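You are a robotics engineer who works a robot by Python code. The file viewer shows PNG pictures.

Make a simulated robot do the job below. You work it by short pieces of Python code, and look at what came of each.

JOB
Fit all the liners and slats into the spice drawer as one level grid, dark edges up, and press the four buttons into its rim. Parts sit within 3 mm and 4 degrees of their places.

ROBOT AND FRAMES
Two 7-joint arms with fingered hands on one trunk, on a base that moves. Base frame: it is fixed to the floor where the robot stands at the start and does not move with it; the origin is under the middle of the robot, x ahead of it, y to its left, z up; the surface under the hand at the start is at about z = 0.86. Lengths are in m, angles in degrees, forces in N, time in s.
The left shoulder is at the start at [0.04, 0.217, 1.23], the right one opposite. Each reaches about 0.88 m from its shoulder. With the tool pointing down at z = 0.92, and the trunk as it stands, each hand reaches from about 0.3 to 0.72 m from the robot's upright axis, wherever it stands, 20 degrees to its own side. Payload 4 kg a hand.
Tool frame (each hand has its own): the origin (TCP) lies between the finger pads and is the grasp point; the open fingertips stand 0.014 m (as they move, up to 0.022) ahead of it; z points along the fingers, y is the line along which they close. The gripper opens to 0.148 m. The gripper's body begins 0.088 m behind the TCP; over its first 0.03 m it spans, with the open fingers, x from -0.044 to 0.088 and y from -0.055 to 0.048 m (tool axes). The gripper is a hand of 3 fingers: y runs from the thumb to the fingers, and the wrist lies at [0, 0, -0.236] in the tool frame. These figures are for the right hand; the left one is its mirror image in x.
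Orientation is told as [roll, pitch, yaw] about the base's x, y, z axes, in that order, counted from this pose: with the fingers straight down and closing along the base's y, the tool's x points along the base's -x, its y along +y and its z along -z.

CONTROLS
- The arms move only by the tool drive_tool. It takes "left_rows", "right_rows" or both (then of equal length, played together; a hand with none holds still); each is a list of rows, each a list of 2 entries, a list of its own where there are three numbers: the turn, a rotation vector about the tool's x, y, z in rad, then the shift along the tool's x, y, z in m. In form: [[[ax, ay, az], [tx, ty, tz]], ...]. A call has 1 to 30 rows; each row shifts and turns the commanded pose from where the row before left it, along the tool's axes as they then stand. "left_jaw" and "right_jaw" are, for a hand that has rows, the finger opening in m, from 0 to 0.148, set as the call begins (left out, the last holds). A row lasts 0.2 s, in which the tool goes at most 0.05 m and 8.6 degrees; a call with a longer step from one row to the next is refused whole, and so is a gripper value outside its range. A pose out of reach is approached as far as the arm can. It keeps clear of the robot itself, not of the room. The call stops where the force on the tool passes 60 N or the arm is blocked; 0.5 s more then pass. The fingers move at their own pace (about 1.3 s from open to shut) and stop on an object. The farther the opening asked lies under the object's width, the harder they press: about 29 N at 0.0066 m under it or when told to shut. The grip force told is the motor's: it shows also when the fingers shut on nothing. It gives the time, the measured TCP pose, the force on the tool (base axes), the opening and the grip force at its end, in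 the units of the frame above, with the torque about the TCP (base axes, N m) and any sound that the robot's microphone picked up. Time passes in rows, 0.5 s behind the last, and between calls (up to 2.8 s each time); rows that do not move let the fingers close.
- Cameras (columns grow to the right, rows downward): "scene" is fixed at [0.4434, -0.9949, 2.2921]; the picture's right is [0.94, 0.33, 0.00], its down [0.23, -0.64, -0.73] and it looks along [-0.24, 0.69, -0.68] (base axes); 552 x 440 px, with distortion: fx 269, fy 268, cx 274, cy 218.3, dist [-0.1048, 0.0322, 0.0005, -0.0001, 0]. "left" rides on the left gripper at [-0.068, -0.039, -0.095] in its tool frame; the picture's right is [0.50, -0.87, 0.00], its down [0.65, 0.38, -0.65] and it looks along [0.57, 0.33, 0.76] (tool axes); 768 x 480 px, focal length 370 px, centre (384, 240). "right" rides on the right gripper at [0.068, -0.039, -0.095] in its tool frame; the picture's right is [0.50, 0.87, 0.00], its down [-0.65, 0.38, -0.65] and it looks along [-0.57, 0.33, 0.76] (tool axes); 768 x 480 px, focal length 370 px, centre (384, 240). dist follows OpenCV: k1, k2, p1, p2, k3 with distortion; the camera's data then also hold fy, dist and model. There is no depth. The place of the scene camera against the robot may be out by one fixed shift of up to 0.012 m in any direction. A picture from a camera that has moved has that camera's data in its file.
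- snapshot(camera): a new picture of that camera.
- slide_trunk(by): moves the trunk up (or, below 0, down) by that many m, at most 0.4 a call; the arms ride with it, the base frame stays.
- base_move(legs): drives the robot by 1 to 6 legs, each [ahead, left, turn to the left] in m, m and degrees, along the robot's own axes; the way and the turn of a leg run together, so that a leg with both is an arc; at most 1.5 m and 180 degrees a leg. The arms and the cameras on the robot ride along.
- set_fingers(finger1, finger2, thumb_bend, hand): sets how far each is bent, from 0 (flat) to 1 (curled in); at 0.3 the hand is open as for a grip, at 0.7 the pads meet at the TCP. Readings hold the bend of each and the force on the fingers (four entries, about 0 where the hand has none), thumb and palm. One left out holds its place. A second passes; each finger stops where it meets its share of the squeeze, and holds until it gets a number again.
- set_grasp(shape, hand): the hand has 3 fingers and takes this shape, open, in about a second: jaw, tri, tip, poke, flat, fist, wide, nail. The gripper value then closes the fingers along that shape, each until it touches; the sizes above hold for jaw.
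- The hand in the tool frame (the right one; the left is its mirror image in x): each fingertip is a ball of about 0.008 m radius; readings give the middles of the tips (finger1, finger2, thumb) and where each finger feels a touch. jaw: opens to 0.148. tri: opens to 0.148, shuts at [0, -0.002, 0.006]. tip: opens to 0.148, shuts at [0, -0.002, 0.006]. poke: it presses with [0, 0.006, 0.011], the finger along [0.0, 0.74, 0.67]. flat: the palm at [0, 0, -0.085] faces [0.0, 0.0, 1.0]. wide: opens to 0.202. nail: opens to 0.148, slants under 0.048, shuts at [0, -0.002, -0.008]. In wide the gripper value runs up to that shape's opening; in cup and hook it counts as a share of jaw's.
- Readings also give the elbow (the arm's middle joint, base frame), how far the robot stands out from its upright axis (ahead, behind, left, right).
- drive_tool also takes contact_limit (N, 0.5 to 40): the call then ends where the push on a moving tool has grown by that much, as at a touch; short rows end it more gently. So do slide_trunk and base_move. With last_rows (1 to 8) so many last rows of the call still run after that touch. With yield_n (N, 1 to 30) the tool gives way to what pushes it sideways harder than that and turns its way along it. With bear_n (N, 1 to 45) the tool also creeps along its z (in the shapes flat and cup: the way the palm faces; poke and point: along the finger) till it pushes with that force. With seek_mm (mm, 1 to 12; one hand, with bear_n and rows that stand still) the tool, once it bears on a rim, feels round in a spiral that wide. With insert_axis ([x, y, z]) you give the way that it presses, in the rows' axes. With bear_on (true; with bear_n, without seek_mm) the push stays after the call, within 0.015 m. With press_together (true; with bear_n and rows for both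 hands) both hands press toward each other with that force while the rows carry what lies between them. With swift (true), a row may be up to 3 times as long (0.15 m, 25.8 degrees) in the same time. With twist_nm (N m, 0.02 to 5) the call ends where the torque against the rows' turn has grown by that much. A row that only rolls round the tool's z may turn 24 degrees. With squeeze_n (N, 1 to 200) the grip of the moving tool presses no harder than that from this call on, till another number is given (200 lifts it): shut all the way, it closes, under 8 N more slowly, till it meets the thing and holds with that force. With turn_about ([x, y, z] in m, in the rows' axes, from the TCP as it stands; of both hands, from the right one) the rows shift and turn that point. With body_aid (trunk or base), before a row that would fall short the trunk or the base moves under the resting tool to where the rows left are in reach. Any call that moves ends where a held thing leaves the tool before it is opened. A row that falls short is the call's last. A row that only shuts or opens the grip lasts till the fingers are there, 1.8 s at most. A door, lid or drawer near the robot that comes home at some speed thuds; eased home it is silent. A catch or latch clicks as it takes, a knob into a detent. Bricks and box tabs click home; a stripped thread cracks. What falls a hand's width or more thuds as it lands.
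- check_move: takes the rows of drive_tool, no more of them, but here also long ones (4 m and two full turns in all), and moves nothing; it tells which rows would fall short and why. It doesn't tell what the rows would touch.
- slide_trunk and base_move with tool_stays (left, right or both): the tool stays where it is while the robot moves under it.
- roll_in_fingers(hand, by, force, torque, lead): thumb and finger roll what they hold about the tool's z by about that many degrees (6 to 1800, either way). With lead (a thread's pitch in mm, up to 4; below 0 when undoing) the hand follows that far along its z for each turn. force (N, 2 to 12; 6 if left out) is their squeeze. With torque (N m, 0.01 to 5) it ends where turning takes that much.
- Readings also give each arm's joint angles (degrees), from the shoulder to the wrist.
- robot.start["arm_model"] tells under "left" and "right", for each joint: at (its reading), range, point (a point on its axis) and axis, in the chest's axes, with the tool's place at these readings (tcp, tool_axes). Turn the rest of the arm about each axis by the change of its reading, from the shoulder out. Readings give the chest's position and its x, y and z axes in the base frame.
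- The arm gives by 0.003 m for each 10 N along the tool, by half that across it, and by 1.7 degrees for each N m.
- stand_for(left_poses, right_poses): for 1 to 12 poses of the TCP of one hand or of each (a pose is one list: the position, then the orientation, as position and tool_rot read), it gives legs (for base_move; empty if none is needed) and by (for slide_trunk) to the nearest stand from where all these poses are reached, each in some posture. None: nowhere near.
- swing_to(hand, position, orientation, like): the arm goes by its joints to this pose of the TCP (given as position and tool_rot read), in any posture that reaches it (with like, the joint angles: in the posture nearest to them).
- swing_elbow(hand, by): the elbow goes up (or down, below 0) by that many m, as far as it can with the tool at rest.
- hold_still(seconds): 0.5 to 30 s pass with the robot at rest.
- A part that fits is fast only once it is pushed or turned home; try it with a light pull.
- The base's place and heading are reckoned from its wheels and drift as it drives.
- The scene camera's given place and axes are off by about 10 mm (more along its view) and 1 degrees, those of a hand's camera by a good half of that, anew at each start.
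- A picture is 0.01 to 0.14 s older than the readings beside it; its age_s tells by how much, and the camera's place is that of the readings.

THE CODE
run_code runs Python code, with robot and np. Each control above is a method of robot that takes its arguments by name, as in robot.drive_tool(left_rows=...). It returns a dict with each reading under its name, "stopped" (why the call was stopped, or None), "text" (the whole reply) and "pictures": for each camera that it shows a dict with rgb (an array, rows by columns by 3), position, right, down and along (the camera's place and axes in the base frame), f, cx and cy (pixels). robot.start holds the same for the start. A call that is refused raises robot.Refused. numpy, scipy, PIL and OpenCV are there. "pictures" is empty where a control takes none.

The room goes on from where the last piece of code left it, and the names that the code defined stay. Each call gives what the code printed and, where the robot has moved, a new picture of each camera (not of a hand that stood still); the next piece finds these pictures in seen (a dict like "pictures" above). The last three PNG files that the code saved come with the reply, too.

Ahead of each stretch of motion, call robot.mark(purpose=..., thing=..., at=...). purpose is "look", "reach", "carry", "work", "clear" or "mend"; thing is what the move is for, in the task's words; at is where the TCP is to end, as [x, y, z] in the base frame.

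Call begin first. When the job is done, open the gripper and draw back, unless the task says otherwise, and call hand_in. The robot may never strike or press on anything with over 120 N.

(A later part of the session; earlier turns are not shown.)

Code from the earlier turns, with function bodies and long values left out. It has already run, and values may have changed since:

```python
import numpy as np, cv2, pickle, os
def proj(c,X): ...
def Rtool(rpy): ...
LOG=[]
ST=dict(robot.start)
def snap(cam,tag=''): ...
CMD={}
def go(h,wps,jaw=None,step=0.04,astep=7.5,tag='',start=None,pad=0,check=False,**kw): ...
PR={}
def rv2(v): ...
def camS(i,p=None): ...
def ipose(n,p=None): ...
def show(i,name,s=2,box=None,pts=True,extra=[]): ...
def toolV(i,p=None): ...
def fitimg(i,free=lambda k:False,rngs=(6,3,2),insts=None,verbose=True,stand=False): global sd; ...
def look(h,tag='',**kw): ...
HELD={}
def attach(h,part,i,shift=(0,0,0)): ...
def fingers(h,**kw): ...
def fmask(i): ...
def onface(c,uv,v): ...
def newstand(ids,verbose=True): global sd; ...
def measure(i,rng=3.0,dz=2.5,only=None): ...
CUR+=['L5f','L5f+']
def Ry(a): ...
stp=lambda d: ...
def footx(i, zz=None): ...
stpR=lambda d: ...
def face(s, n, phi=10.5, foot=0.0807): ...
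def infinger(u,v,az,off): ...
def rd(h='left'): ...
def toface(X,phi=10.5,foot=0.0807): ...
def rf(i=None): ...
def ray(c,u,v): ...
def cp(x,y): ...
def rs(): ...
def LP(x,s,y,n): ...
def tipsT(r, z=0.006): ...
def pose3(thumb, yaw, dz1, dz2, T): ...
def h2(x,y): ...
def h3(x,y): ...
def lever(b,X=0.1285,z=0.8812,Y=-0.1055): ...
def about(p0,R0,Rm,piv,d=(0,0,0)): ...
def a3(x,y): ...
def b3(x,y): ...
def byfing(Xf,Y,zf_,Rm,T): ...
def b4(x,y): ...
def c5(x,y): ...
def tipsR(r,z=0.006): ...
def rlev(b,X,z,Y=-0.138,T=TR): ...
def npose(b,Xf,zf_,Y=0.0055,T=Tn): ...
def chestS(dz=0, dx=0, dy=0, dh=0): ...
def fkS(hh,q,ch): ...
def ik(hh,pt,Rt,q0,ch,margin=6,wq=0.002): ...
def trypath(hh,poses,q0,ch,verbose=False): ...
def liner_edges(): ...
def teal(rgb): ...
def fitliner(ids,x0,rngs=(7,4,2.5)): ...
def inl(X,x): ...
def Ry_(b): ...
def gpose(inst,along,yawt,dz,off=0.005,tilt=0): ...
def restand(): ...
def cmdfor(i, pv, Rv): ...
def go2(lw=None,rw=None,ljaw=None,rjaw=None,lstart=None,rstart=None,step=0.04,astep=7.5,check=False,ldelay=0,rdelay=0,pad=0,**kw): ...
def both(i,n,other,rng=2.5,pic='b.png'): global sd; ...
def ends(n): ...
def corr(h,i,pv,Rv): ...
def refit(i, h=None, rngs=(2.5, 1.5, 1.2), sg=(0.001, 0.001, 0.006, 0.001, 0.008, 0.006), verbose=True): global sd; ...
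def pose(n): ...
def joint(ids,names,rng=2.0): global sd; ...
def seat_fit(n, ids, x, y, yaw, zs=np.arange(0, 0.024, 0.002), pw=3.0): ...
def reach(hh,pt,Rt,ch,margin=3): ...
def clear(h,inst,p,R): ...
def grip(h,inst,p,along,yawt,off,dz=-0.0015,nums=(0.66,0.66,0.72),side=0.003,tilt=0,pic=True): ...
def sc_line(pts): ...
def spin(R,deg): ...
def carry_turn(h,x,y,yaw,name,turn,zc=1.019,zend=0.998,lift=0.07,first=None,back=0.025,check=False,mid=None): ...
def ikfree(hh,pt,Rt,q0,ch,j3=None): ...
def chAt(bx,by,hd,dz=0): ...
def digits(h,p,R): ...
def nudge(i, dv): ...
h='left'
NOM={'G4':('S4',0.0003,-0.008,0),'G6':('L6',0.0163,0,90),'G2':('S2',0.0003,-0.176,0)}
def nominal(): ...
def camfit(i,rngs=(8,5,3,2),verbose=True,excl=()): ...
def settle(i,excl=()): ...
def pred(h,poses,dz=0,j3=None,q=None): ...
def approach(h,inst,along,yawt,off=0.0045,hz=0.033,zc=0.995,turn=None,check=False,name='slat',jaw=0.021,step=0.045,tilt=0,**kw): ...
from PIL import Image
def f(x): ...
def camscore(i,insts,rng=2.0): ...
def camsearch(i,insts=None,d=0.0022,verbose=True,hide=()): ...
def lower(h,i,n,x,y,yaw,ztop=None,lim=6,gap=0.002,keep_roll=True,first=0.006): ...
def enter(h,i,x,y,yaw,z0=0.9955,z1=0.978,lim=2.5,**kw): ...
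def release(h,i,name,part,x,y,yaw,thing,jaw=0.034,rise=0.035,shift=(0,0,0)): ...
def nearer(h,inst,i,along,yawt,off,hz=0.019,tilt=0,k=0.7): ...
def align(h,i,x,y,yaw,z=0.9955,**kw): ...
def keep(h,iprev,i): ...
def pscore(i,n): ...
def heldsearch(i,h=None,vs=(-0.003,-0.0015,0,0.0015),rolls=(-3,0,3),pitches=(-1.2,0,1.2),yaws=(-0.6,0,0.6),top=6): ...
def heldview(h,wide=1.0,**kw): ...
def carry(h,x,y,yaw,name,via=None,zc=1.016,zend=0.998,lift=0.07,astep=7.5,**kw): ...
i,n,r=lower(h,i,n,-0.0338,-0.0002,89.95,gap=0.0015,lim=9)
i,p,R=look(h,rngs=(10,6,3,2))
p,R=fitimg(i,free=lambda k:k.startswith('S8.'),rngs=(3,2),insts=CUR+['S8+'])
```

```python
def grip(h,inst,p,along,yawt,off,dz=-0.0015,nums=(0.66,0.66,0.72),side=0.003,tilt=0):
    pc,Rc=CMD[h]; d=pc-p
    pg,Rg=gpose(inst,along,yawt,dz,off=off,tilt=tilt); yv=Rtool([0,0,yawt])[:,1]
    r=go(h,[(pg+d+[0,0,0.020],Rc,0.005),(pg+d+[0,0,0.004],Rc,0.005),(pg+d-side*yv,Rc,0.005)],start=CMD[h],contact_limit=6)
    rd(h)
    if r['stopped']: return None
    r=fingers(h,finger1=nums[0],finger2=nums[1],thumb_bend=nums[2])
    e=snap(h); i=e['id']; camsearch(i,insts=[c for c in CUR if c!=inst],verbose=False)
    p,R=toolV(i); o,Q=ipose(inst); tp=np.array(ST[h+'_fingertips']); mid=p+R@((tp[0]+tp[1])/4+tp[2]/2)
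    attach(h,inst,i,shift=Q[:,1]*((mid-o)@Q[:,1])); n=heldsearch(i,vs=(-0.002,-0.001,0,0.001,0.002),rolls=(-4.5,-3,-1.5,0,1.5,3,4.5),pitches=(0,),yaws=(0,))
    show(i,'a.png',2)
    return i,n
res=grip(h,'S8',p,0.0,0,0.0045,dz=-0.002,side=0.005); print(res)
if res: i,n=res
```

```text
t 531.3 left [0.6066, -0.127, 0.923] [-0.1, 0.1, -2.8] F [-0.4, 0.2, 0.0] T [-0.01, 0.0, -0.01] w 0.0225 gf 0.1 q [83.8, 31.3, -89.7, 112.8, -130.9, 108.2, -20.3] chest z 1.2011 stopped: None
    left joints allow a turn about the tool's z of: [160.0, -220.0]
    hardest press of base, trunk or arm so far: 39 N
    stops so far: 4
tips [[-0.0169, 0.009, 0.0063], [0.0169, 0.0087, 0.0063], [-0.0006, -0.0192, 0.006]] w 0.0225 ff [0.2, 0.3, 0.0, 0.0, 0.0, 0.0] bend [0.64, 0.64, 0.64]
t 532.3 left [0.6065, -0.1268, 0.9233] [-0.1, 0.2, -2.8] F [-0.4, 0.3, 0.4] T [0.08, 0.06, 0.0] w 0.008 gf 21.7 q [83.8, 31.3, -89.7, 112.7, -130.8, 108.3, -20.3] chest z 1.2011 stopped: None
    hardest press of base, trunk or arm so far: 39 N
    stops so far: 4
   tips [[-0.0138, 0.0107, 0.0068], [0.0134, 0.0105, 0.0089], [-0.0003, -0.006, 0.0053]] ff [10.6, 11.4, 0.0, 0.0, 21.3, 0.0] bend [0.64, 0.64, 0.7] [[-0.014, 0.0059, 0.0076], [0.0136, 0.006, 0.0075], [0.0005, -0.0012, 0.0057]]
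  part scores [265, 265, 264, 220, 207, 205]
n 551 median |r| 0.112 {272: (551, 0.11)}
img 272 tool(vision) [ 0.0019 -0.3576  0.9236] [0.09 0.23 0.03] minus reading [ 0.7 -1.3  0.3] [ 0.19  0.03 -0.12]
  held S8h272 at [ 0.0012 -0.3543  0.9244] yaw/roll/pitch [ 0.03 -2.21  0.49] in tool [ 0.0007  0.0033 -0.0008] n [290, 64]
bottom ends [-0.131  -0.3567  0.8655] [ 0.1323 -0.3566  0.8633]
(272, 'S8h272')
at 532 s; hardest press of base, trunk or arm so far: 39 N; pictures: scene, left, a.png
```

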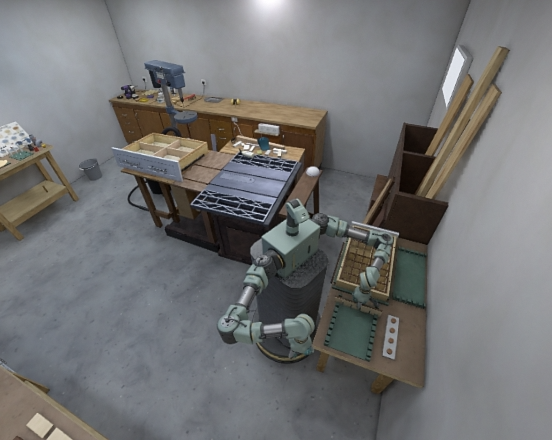

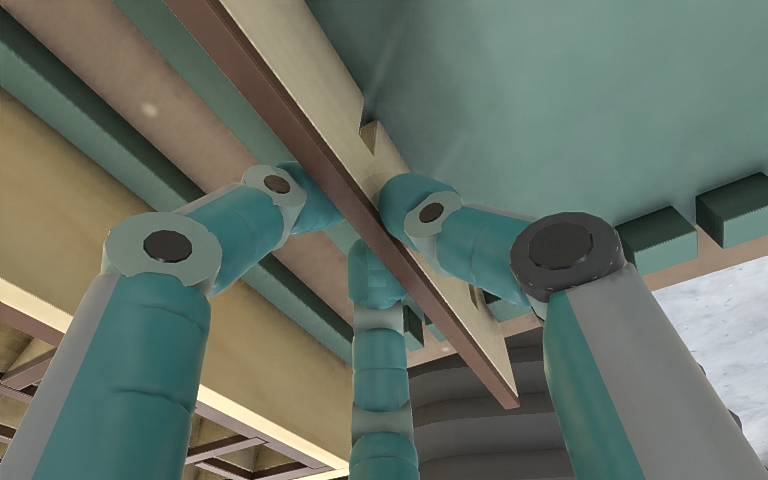

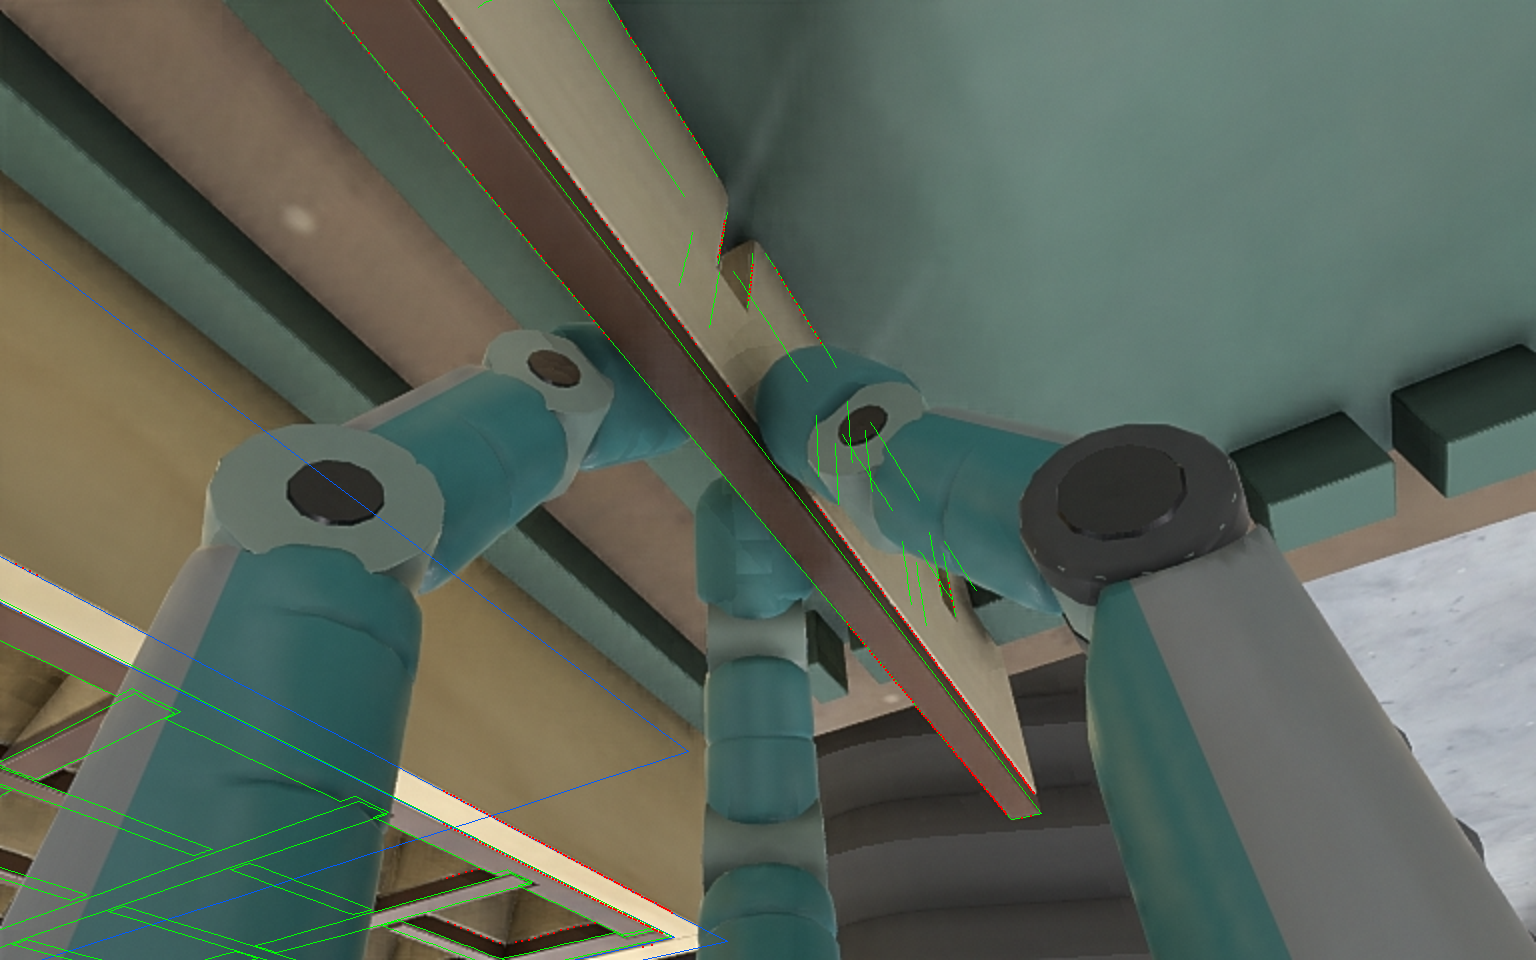

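```python
part,d,Q=HELD[h]; HELD[h]=(part,d+[0,-0.001,-0.0005],Q@rv2([np.radians(1.0),np.radians(-0.4),0]))
i,n=carry(h,0.0003,0.046+0.001,0,'short slat',zend=0.999)
```

```text
t 536.7 left [0.627, 0.2697, 0.9959] [1.1, 0.3, -2.9] F [0.7, -0.6, -0.6] T [-0.01, -0.01, -0.01] w 0.0074 gf 22.6 q [99.8, 95.7, -90.5, 125.4, -128.5, 122.9, -79.8] chest z 1.1938 stopped: None
    left joints allow a turn about the tool's z of: [90.0, -250.0]
    hardest press of base, trunk or arm so far: 39 N
    stops so far: 4
tips [[-0.0143, 0.0098, 0.0068], [0.0134, 0.0103, 0.0071], [-0.0005, -0.007, 0.0058]] w 0.0074 ff [11.3, 11.8, 0.0, 0.1, 23.1, 0.0] bend [0.65, 0.64, 0.7]
left_touch: [[-0.0138, 0.0045, 0.0073], [0.014, 0.0045, 0.0074], [0.0001, -0.0035, 0.0063]]
  part scores [208, 186, 185, 184, 180, 180]
n 1046 median |r| 0.214 {273: (1046, 0.21)}
img 273 tool(vision) [0.0017 0.0414 0.9959] [1.09 0.41 0.16] minus reading [0.5 0.7 0. ] [-0.01  0.11  0.1 ]
  held S8h273 at [0.0013 0.0435 0.997 ] yaw/roll/pitch [ 0.27 -1.71 -0.79] in tool [ 0.0004  0.0021 -0.001 ] n [198, 54]
bottom ends [-0.1296  0.041   0.9352] [0.1338 0.0423 0.9389]
vision-cmd [ 0.7 -3.3 -1.8]
at 537 s; hardest press of base, trunk or arm so far: 39 N; pictures: scene, left, a.png
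```

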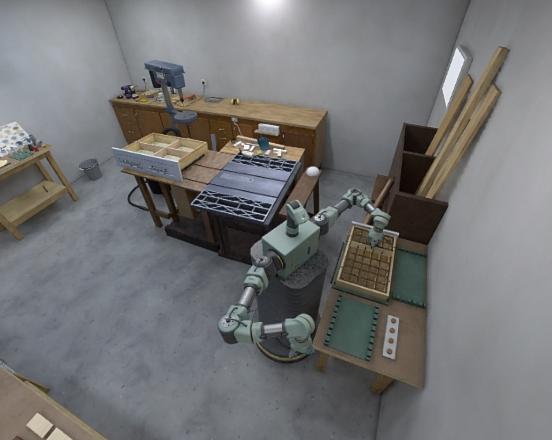

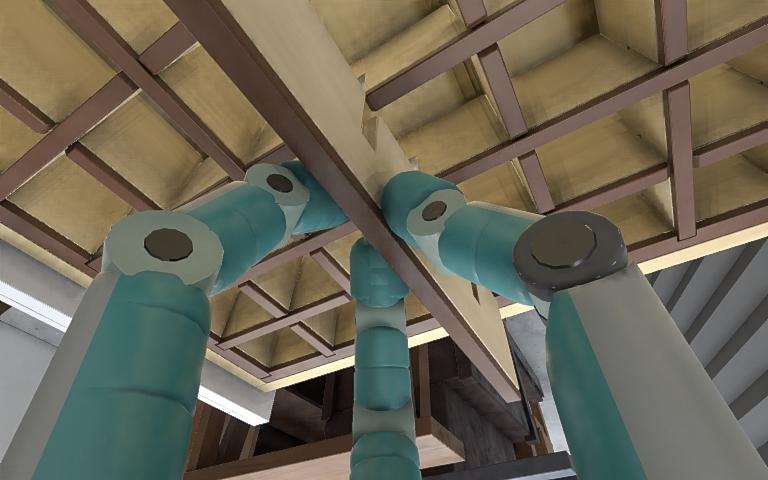

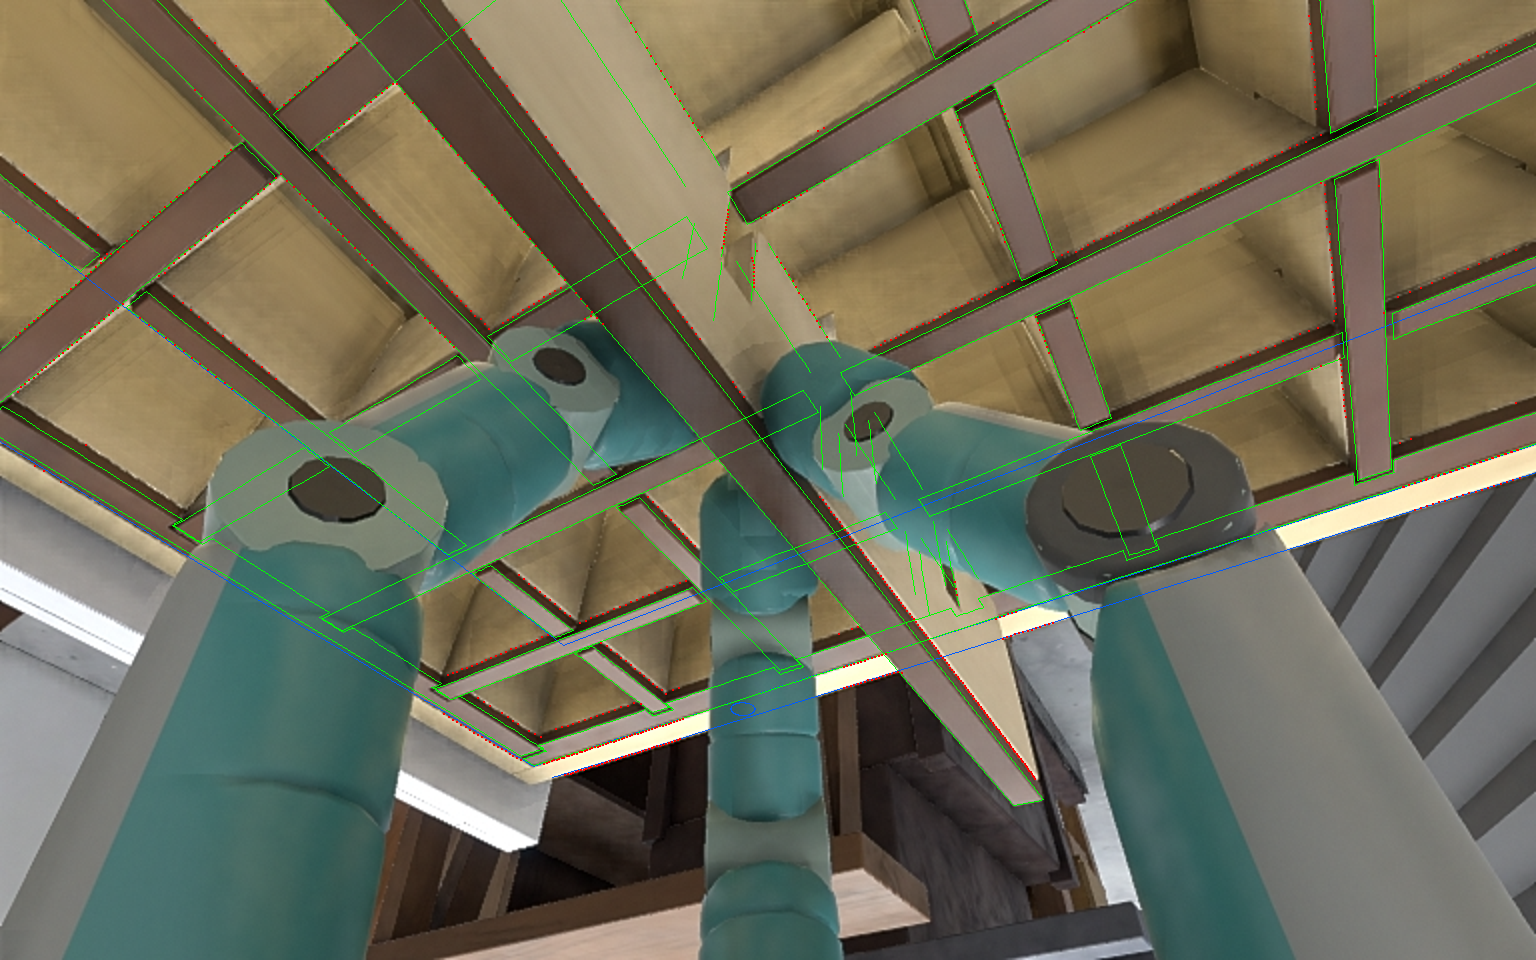

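```python
i,n=align(h,i,0.0003,0.046-0.0008,0,z=0.9950)
```

```text
t 537.6 left [0.6241, 0.2727, 0.9937] [2.9, 1.2, -2.8] F [-0.2, -0.4, -1.9] T [0.01, -0.01, 0.02] w 0.0074 gf 23.1 q [98.9, 95.0, -90.4, 125.6, -130.3, 124.8, -80.2] chest z 1.1938 stopped: None
    left joints allow a turn about the tool's z of: [90.0, -250.0]
    hardest press of base, trunk or arm so far: 39 N
    stops so far: 4
  part scores [209, 208, 205, 179, 158, 156]
n 1026 median |r| 0.175 {274: (1026, 0.17)}
img 274 tool(vision) [-2.000e-04  4.400e-02  9.932e-01] [2.83 1.18 0.19] minus reading [ 1.6  0.4 -0.5] [-0.07 -0.02  0.03]
  held S8h274 at [-7.000e-04  4.600e-02  9.943e-01] yaw/roll/pitch [ 0.3  -0.01  0.02] in tool [ 0.0004  0.0021 -0.001 ] n [196, 58]
bottom ends [-0.1324  0.0453  0.9344] [0.131  0.0467 0.9343]
vision-cmd [-0.3 -2.5 -2.4]
at 538 s; hardest press of base, trunk or arm so far: 39 N; pictures: scene, a.png
```

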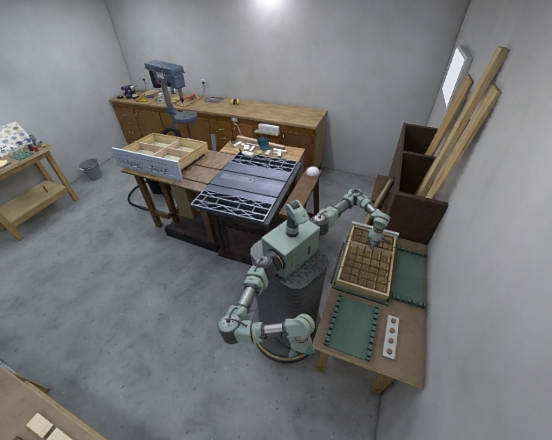

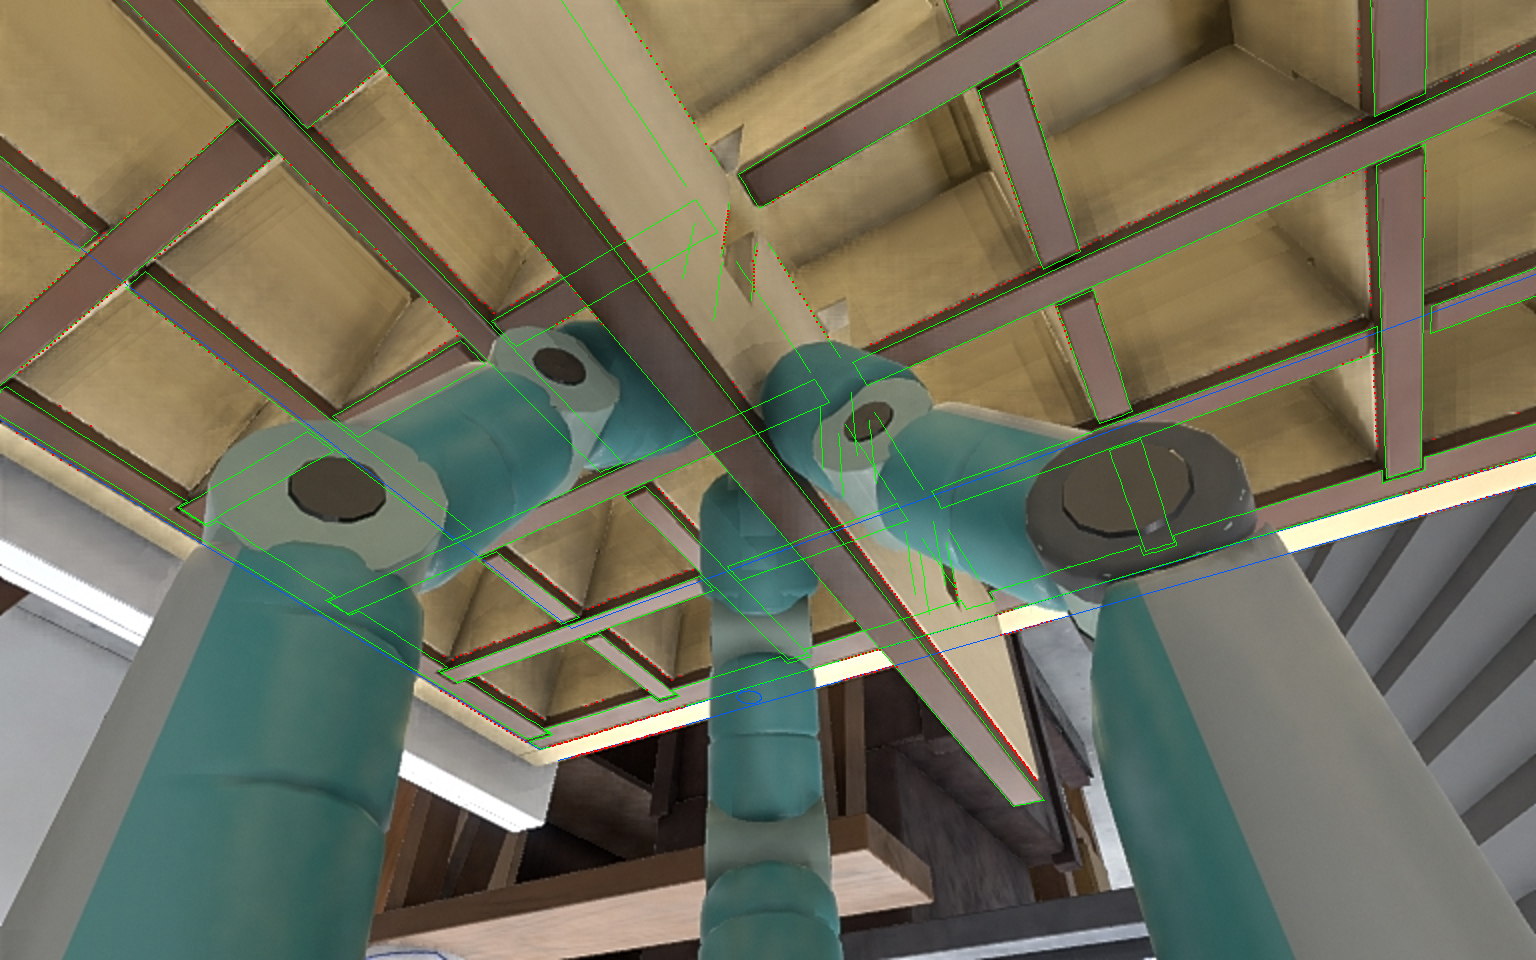

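```python
i,n,r=enter(h,i,0.0003,0.0458,0.05,z0=0.9938,z1=0.977)
```

```text
t 539.9 left [0.6252, 0.2729, 0.976] [3.0, 1.3, -3.3] F [-0.5, 0.5, -0.7] T [0.03, 0.02, -0.02] w 0.0074 gf 22.8 q [97.1, 95.1, -92.4, 125.6, -129.6, 120.0, -78.0] chest z 1.1938 stopped: None
    left joints allow a turn about the tool's z of: [90.0, -250.0]
    hardest press of base, trunk or arm so far: 39 N
    stops so far: 4
tips [[-0.0142, 0.0107, 0.0069], [0.0134, 0.0103, 0.0071], [-0.0005, -0.007, 0.0058]] w 0.0074 ff [11.6, 11.7, 0.0, 0.0, 23.1, 0.1] bend [0.65, 0.64, 0.7]
left_touch: [[-0.0139, 0.0052, 0.0074], [0.0141, 0.0049, 0.0069], [0.0006, -0.0033, 0.0059]]
  part scores [213, 210, 207, 165, 161, 158]
n 1035 median |r| 0.202 {275: (1035, 0.2)}
img 275 tool(vision) [9.000e-04 4.410e-02 9.758e-01] [ 2.96  1.44 -0.33] minus reading [ 1.6  0.2 -0.2] [-0.04  0.14  0.01]
  held S8h275 at [4.00e-04 4.60e-02 9.77e-01] yaw/roll/pitch [-0.01  0.42  0.27] in tool [ 0.0005  0.002  -0.0011] n [205, 57]
bottom ends [-0.1316  0.0464  0.9177] [0.1318 0.0464 0.9164]
vision-cmd [-0.1 -2.2 -2.5]
at 540 s; hardest press of base, trunk or arm so far: 39 N; pictures: scene, left, a.png
```

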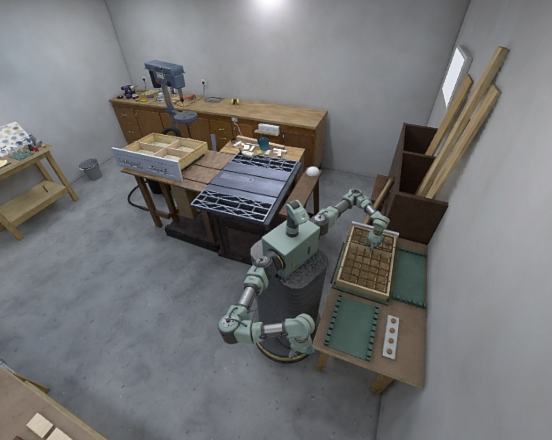

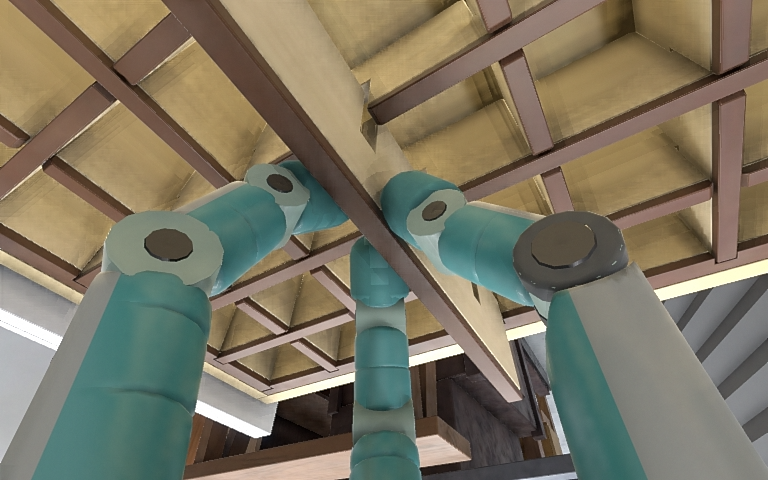

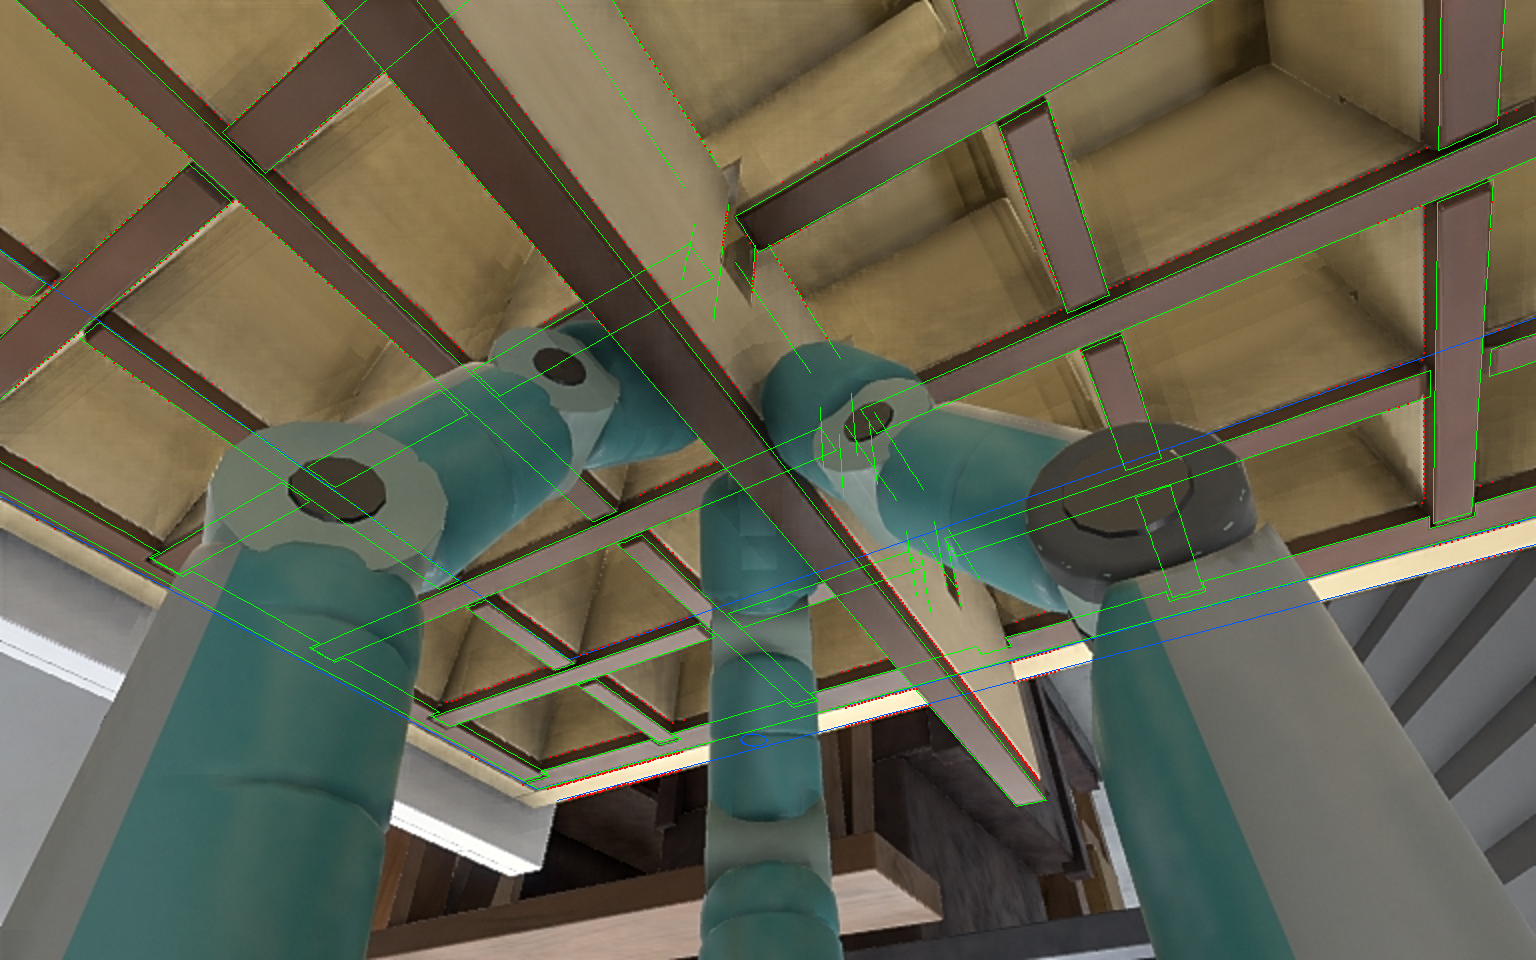

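```python
i,n,r=lower(h,i,n,0.0003,0.046,0,lim=9)
```

```text
ztop 0.9498
t 542.3 left [0.6255, 0.2729, 0.9498] [3.1, 0.7, -3.3] F [0.6, -1.5, -0.8] T [0.0, -0.01, 0.01] w 0.0074 gf 23.1 q [94.5, 95.5, -95.5, 126.2, -129.2, 112.9, -74.0] chest z 1.1938 stopped: None
    left joints allow a turn about the tool's z of: [100.0, -250.0]
    hardest press of base, trunk or arm so far: 39 N
    stops so far: 4
tips [[-0.0136, 0.0102, 0.0068], [0.0134, 0.0103, 0.0071], [-0.0005, -0.007, 0.0058]] w 0.0074 ff [11.5, 11.4, 0.1, 0.0, 23.6, 0.1] bend [0.65, 0.65, 0.7]
left_touch: [[-0.0143, 0.0051, 0.0063], [0.0119, 0.0052, 0.0061], [-0.0005, -0.0021, 0.0053]]
  part scores [191, 190, 185, 167, 167, 167]
n 991 median |r| 0.167 {276: (991, 0.17)}
img 276 tool(vision) [4.00e-04 4.47e-02 9.50e-01] [ 3.17  1.02 -0.25] minus reading [0.9 0.8 0.2] [0.07 0.32 0.09]
  held S8h276 at [3.00e-04 4.66e-02 9.51e-01] yaw/roll/pitch [0.49 0.03 0.57] in tool [ 0.0002  0.002  -0.001 ] n [199, 37]
bottom ends [-0.132   0.0455  0.8923] [0.1313 0.0478 0.8897]
vision-cmd [-0.5 -1.6 -1.1]
at 542 s; hardest press of base, trunk or arm so far: 39 N; pictures: scene, left, a.png
```

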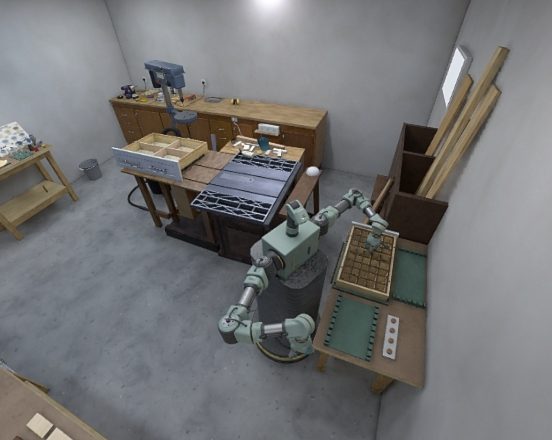

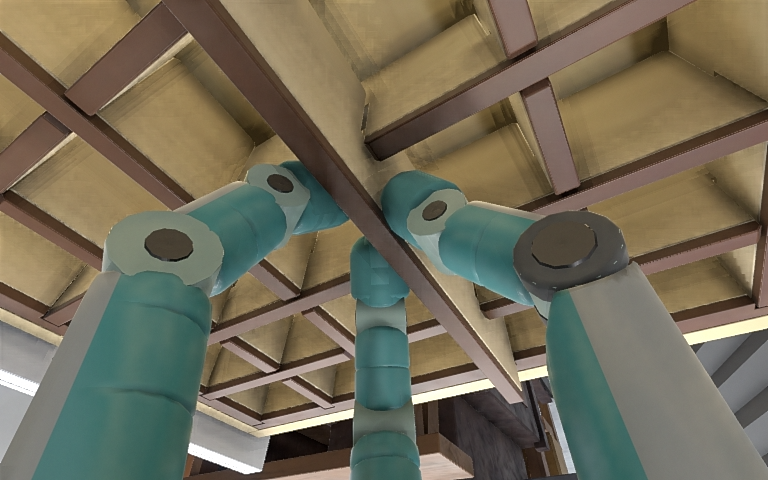

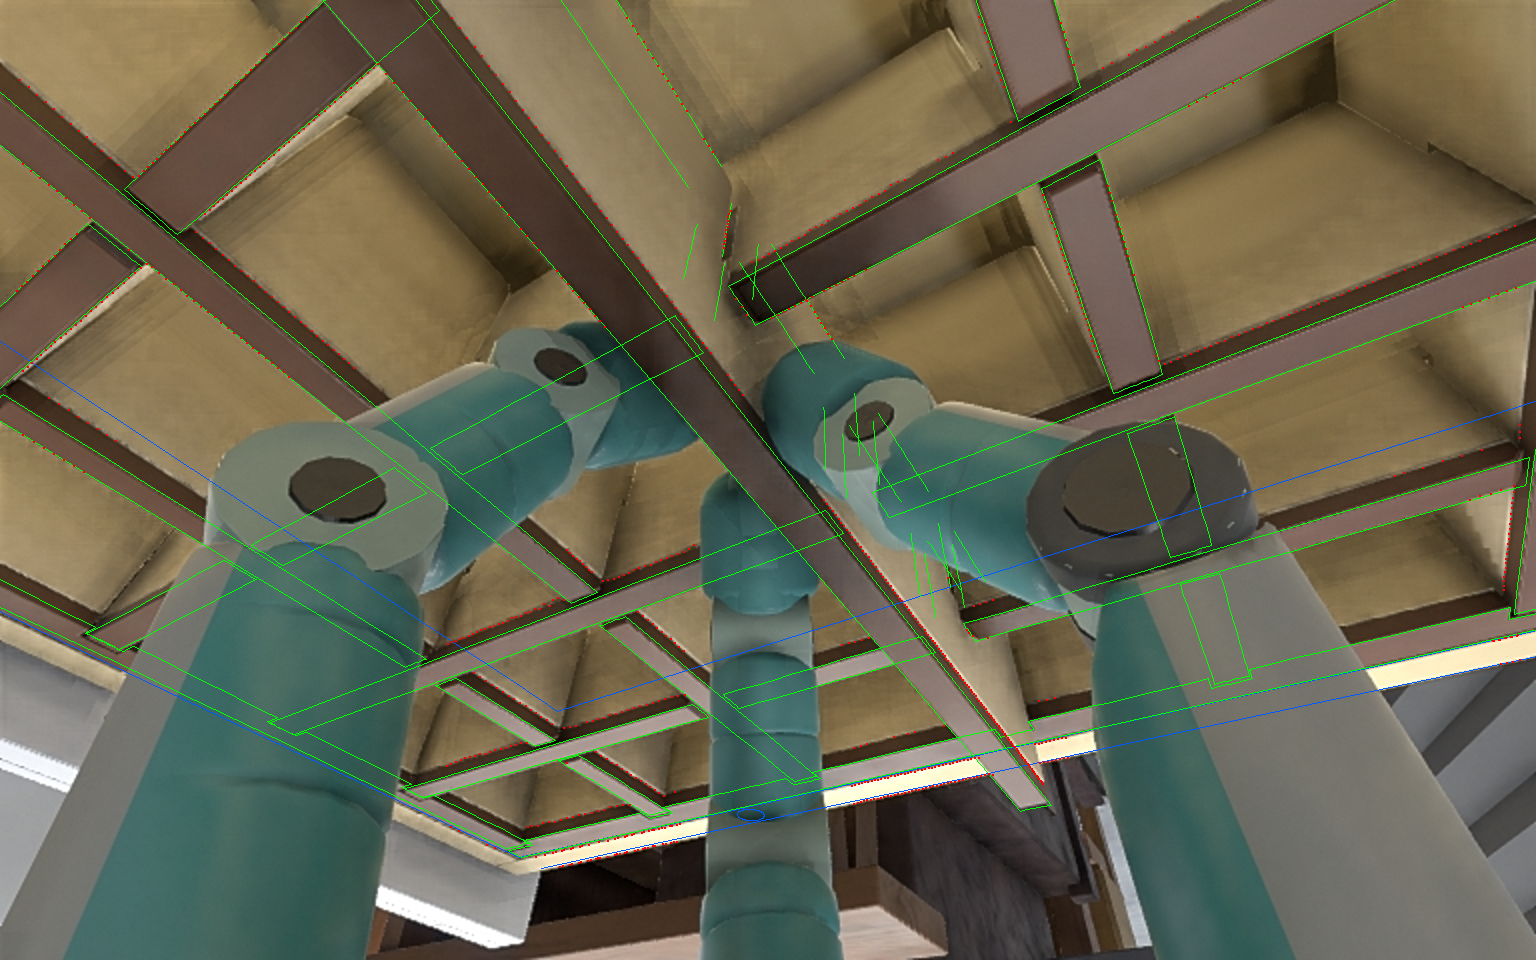

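```python
i=release(h,i,'G8','S8',0.0003,0.046,0,'short slat'); NOM['G8']=('S8',0.0003,0.046,0); nominal(); show(i,'a.png',2)
```

```text
t 544.6 left [0.6237, 0.2735, 0.9835] [3.1, 0.7, -3.3] F [0.4, -0.5, -0.5] T [-0.04, 0.01, 0.0] w 0.0337 gf 0.1 q [96.1, 95.5, -89.7, 126.2, -129.9, 121.7, -78.8] chest z 1.1938 stopped: None
    left joints allow a turn about the tool's z of: [90.0, -250.0]
    hardest press of base, trunk or arm so far: 39 N
    stops so far: 4
[]
scores [1055, 1051, 1043, 1043, 1041, 833, 756, 745, 739, 732]
n 928 median |r| 0.395 {277: (928, 0.39)}
img 277 tool(vision) [-9.000e-04  4.500e-02  9.841e-01] [ 3.11  0.97 -0.21] minus reading [1.4 0.6 0.6] [0.01 0.27 0.13]
G8 [3.000e-04 4.610e-02 9.315e-01] yaw/roll/pitch [0.07 0.03 0.54]
  end heights over flush mm [ 1.5 -1. ] coarse 0.002 0.0
at 545 s; hardest press of base, trunk or arm so far: 39 N; pictures: scene, left, a.png
```

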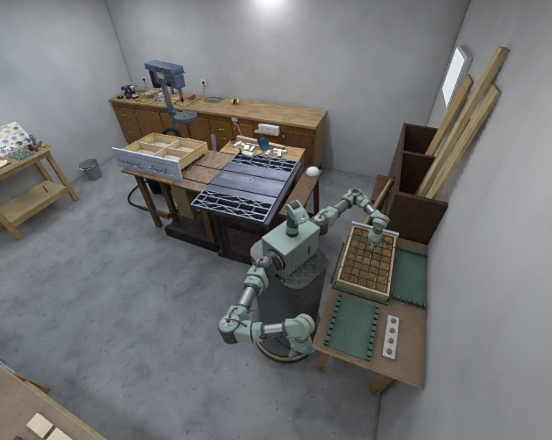

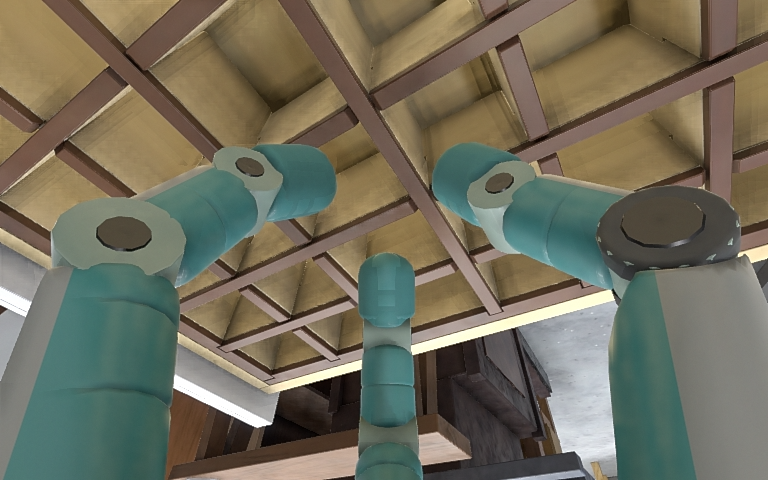

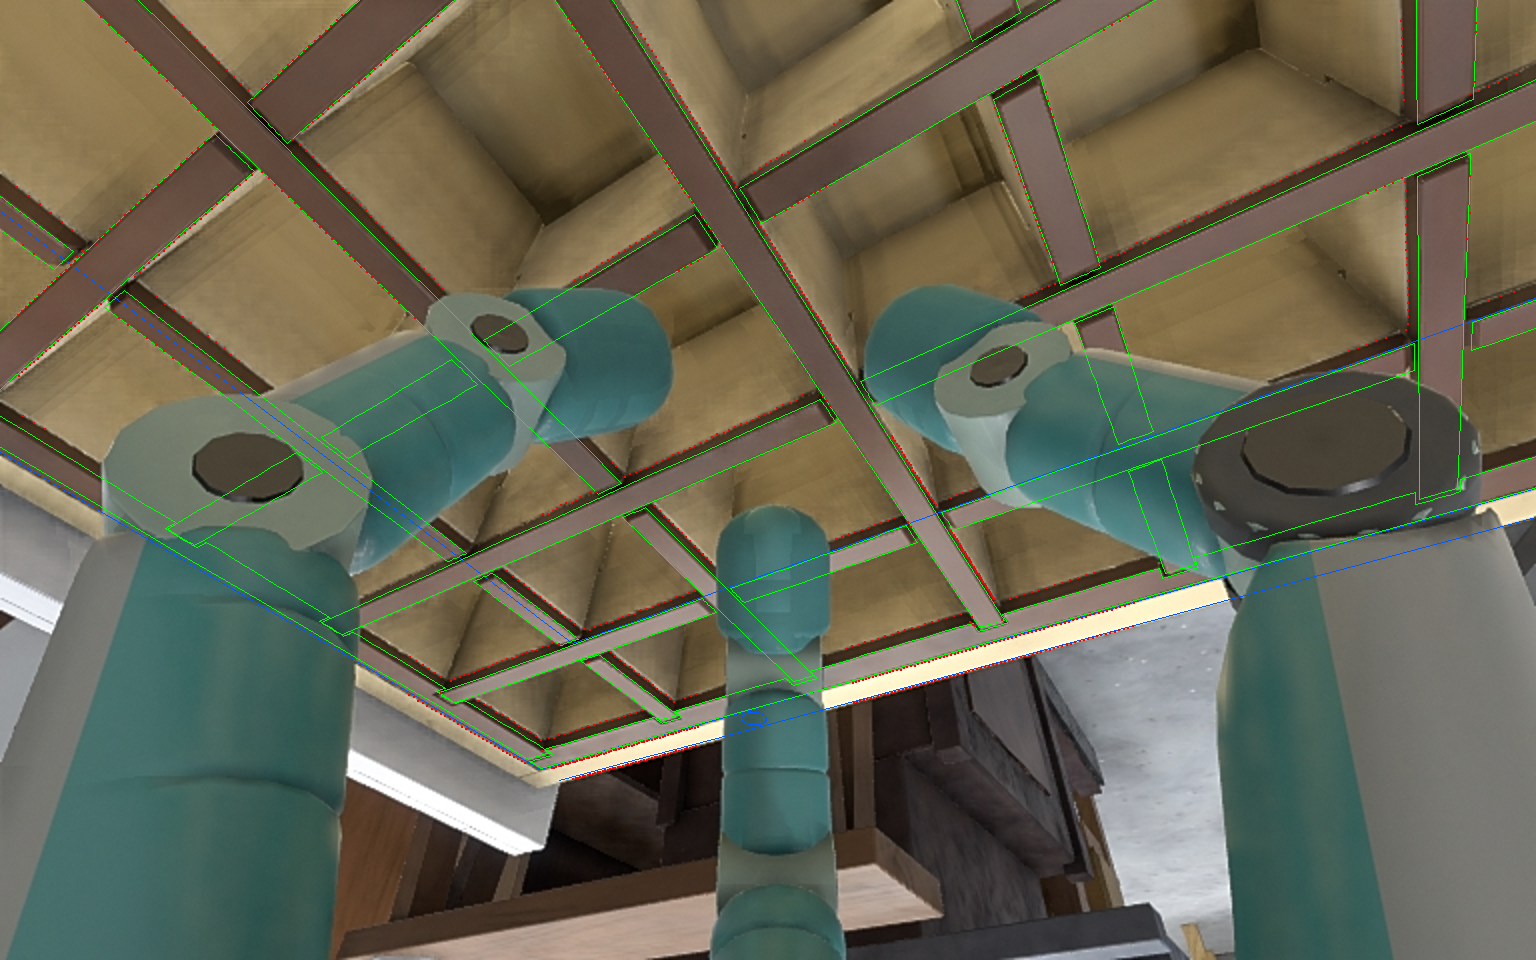

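```python
B=[np.array([0.204,y,0.876]) for y in(-.5406,-.480,-.420,-.3596)]
cand=[]
for k,e in enumerate(LOG) if isinstance(LOG,list) else LOG.items():
    if e['cam']=='scene' or f'i{k}_tx' not in PR: continue
    c=camS(k)
    for j,b in enumerate(B):
        z=(b-c['position'])@c['along']
        if z<0.03: continue
        uv=proj(c,b[None])[0]
        if 20<uv[0]<748 and 20<uv[1]<460 and fmask(k)[int(uv[1]),int(uv[0])]==0: cand.append((round(float(z),3),k,j,np.round(uv)))
cand.sort(key=lambda t:t[0]); 
for t in cand[:25]: print(t)
```

```text
(0.204, 170, 3, array([104., 188.]))
(0.229, 111, 3, array([ 24., 446.]))
(0.253, 166, 3, array([ 83., 277.]))
(0.272, 186, 2, array([499., 386.]))
(0.274, 164, 3, array([103., 254.]))
(0.281, 161, 3, array([110., 242.]))
(0.284, 159, 3, array([110., 237.]))
(0.291, 158, 1, array([320., 381.]))
(0.295, 185, 2, array([484., 344.]))
(0.315, 173, 2, array([336., 397.]))
(0.318, 172, 1, array([275., 341.]))
(0.321, 156, 1, array([321., 338.]))
(0.331, 158, 3, array([443., 414.]))
(0.339, 172, 2, array([338., 359.]))
(0.34, 181, 0, array([117., 180.]))
(0.347, 4, 0, array([43., 26.]))
(0.353, 15, 1, array([ 30., 171.]))
(0.36, 151, 2, array([168.,  64.]))
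(0.36, 155, 2, array([168.,  64.]))
(0.361, 136, 2, array([168.,  64.]))
(0.361, 156, 3, array([435., 374.]))
(0.362, 141, 3, array([554., 454.]))
(0.364, 140, 3, array([552., 453.]))
(0.368, 4, 1, array([115.,  61.]))
(0.377, 126, 3, array([597., 394.]))
at 545 s; hardest press of base, trunk or arm so far: 39 N; pictures: none, as the robot has not moved
```

```python
tiles=[]
for k,j in ((170,3),(166,3),(186,2),(264,3),(227,3),(221,3),(241,0),(236,3)):
    c=camS(k); uv=proj(c,B[j][None])[0]; x0=int(np.clip(uv[0]-45,0,768-90)); y0=int(np.clip(uv[1]-35,0,480-70))
    if k==241: continue
    tiles.append(Image.fromarray(LOG[k]['rgb']).crop((x0,y0,x0+90,y0+70)).resize((540,420),Image.BICUBIC)); print(k,LOG[k]['cam'],x0,y0,np.round(uv,1),np.round(c['position'],3))
W=Image.new('RGB',(1620,1260))
for q,t in enumerate(tiles): W.paste(t,((q%3)*540,(q//3)*420))
W.save('b.png')
```

```text
170 right 59 153 [104.1 188.3] [ 0.03  -0.285  1.049]
166 right 38 241 [ 83.2 276.8] [-0.055 -0.273  1.056]
186 left 453 351 [498.6 386.1] [-0.063 -0.359  1.009]
264 left 527 370 [572.1 405.3] [0.228 0.07  1.046]
227 left 404 385 [450. 420.] [0.319 0.061 1.05 ]
221 left 440 392 [485.8 427.2] [0.33  0.062 1.042]
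236 left 211 338 [256.3 373.7] [-0.057 -0.024  1.086]
at 545 s; hardest press of base, trunk or arm so far: 39 N; pictures: b.png
```

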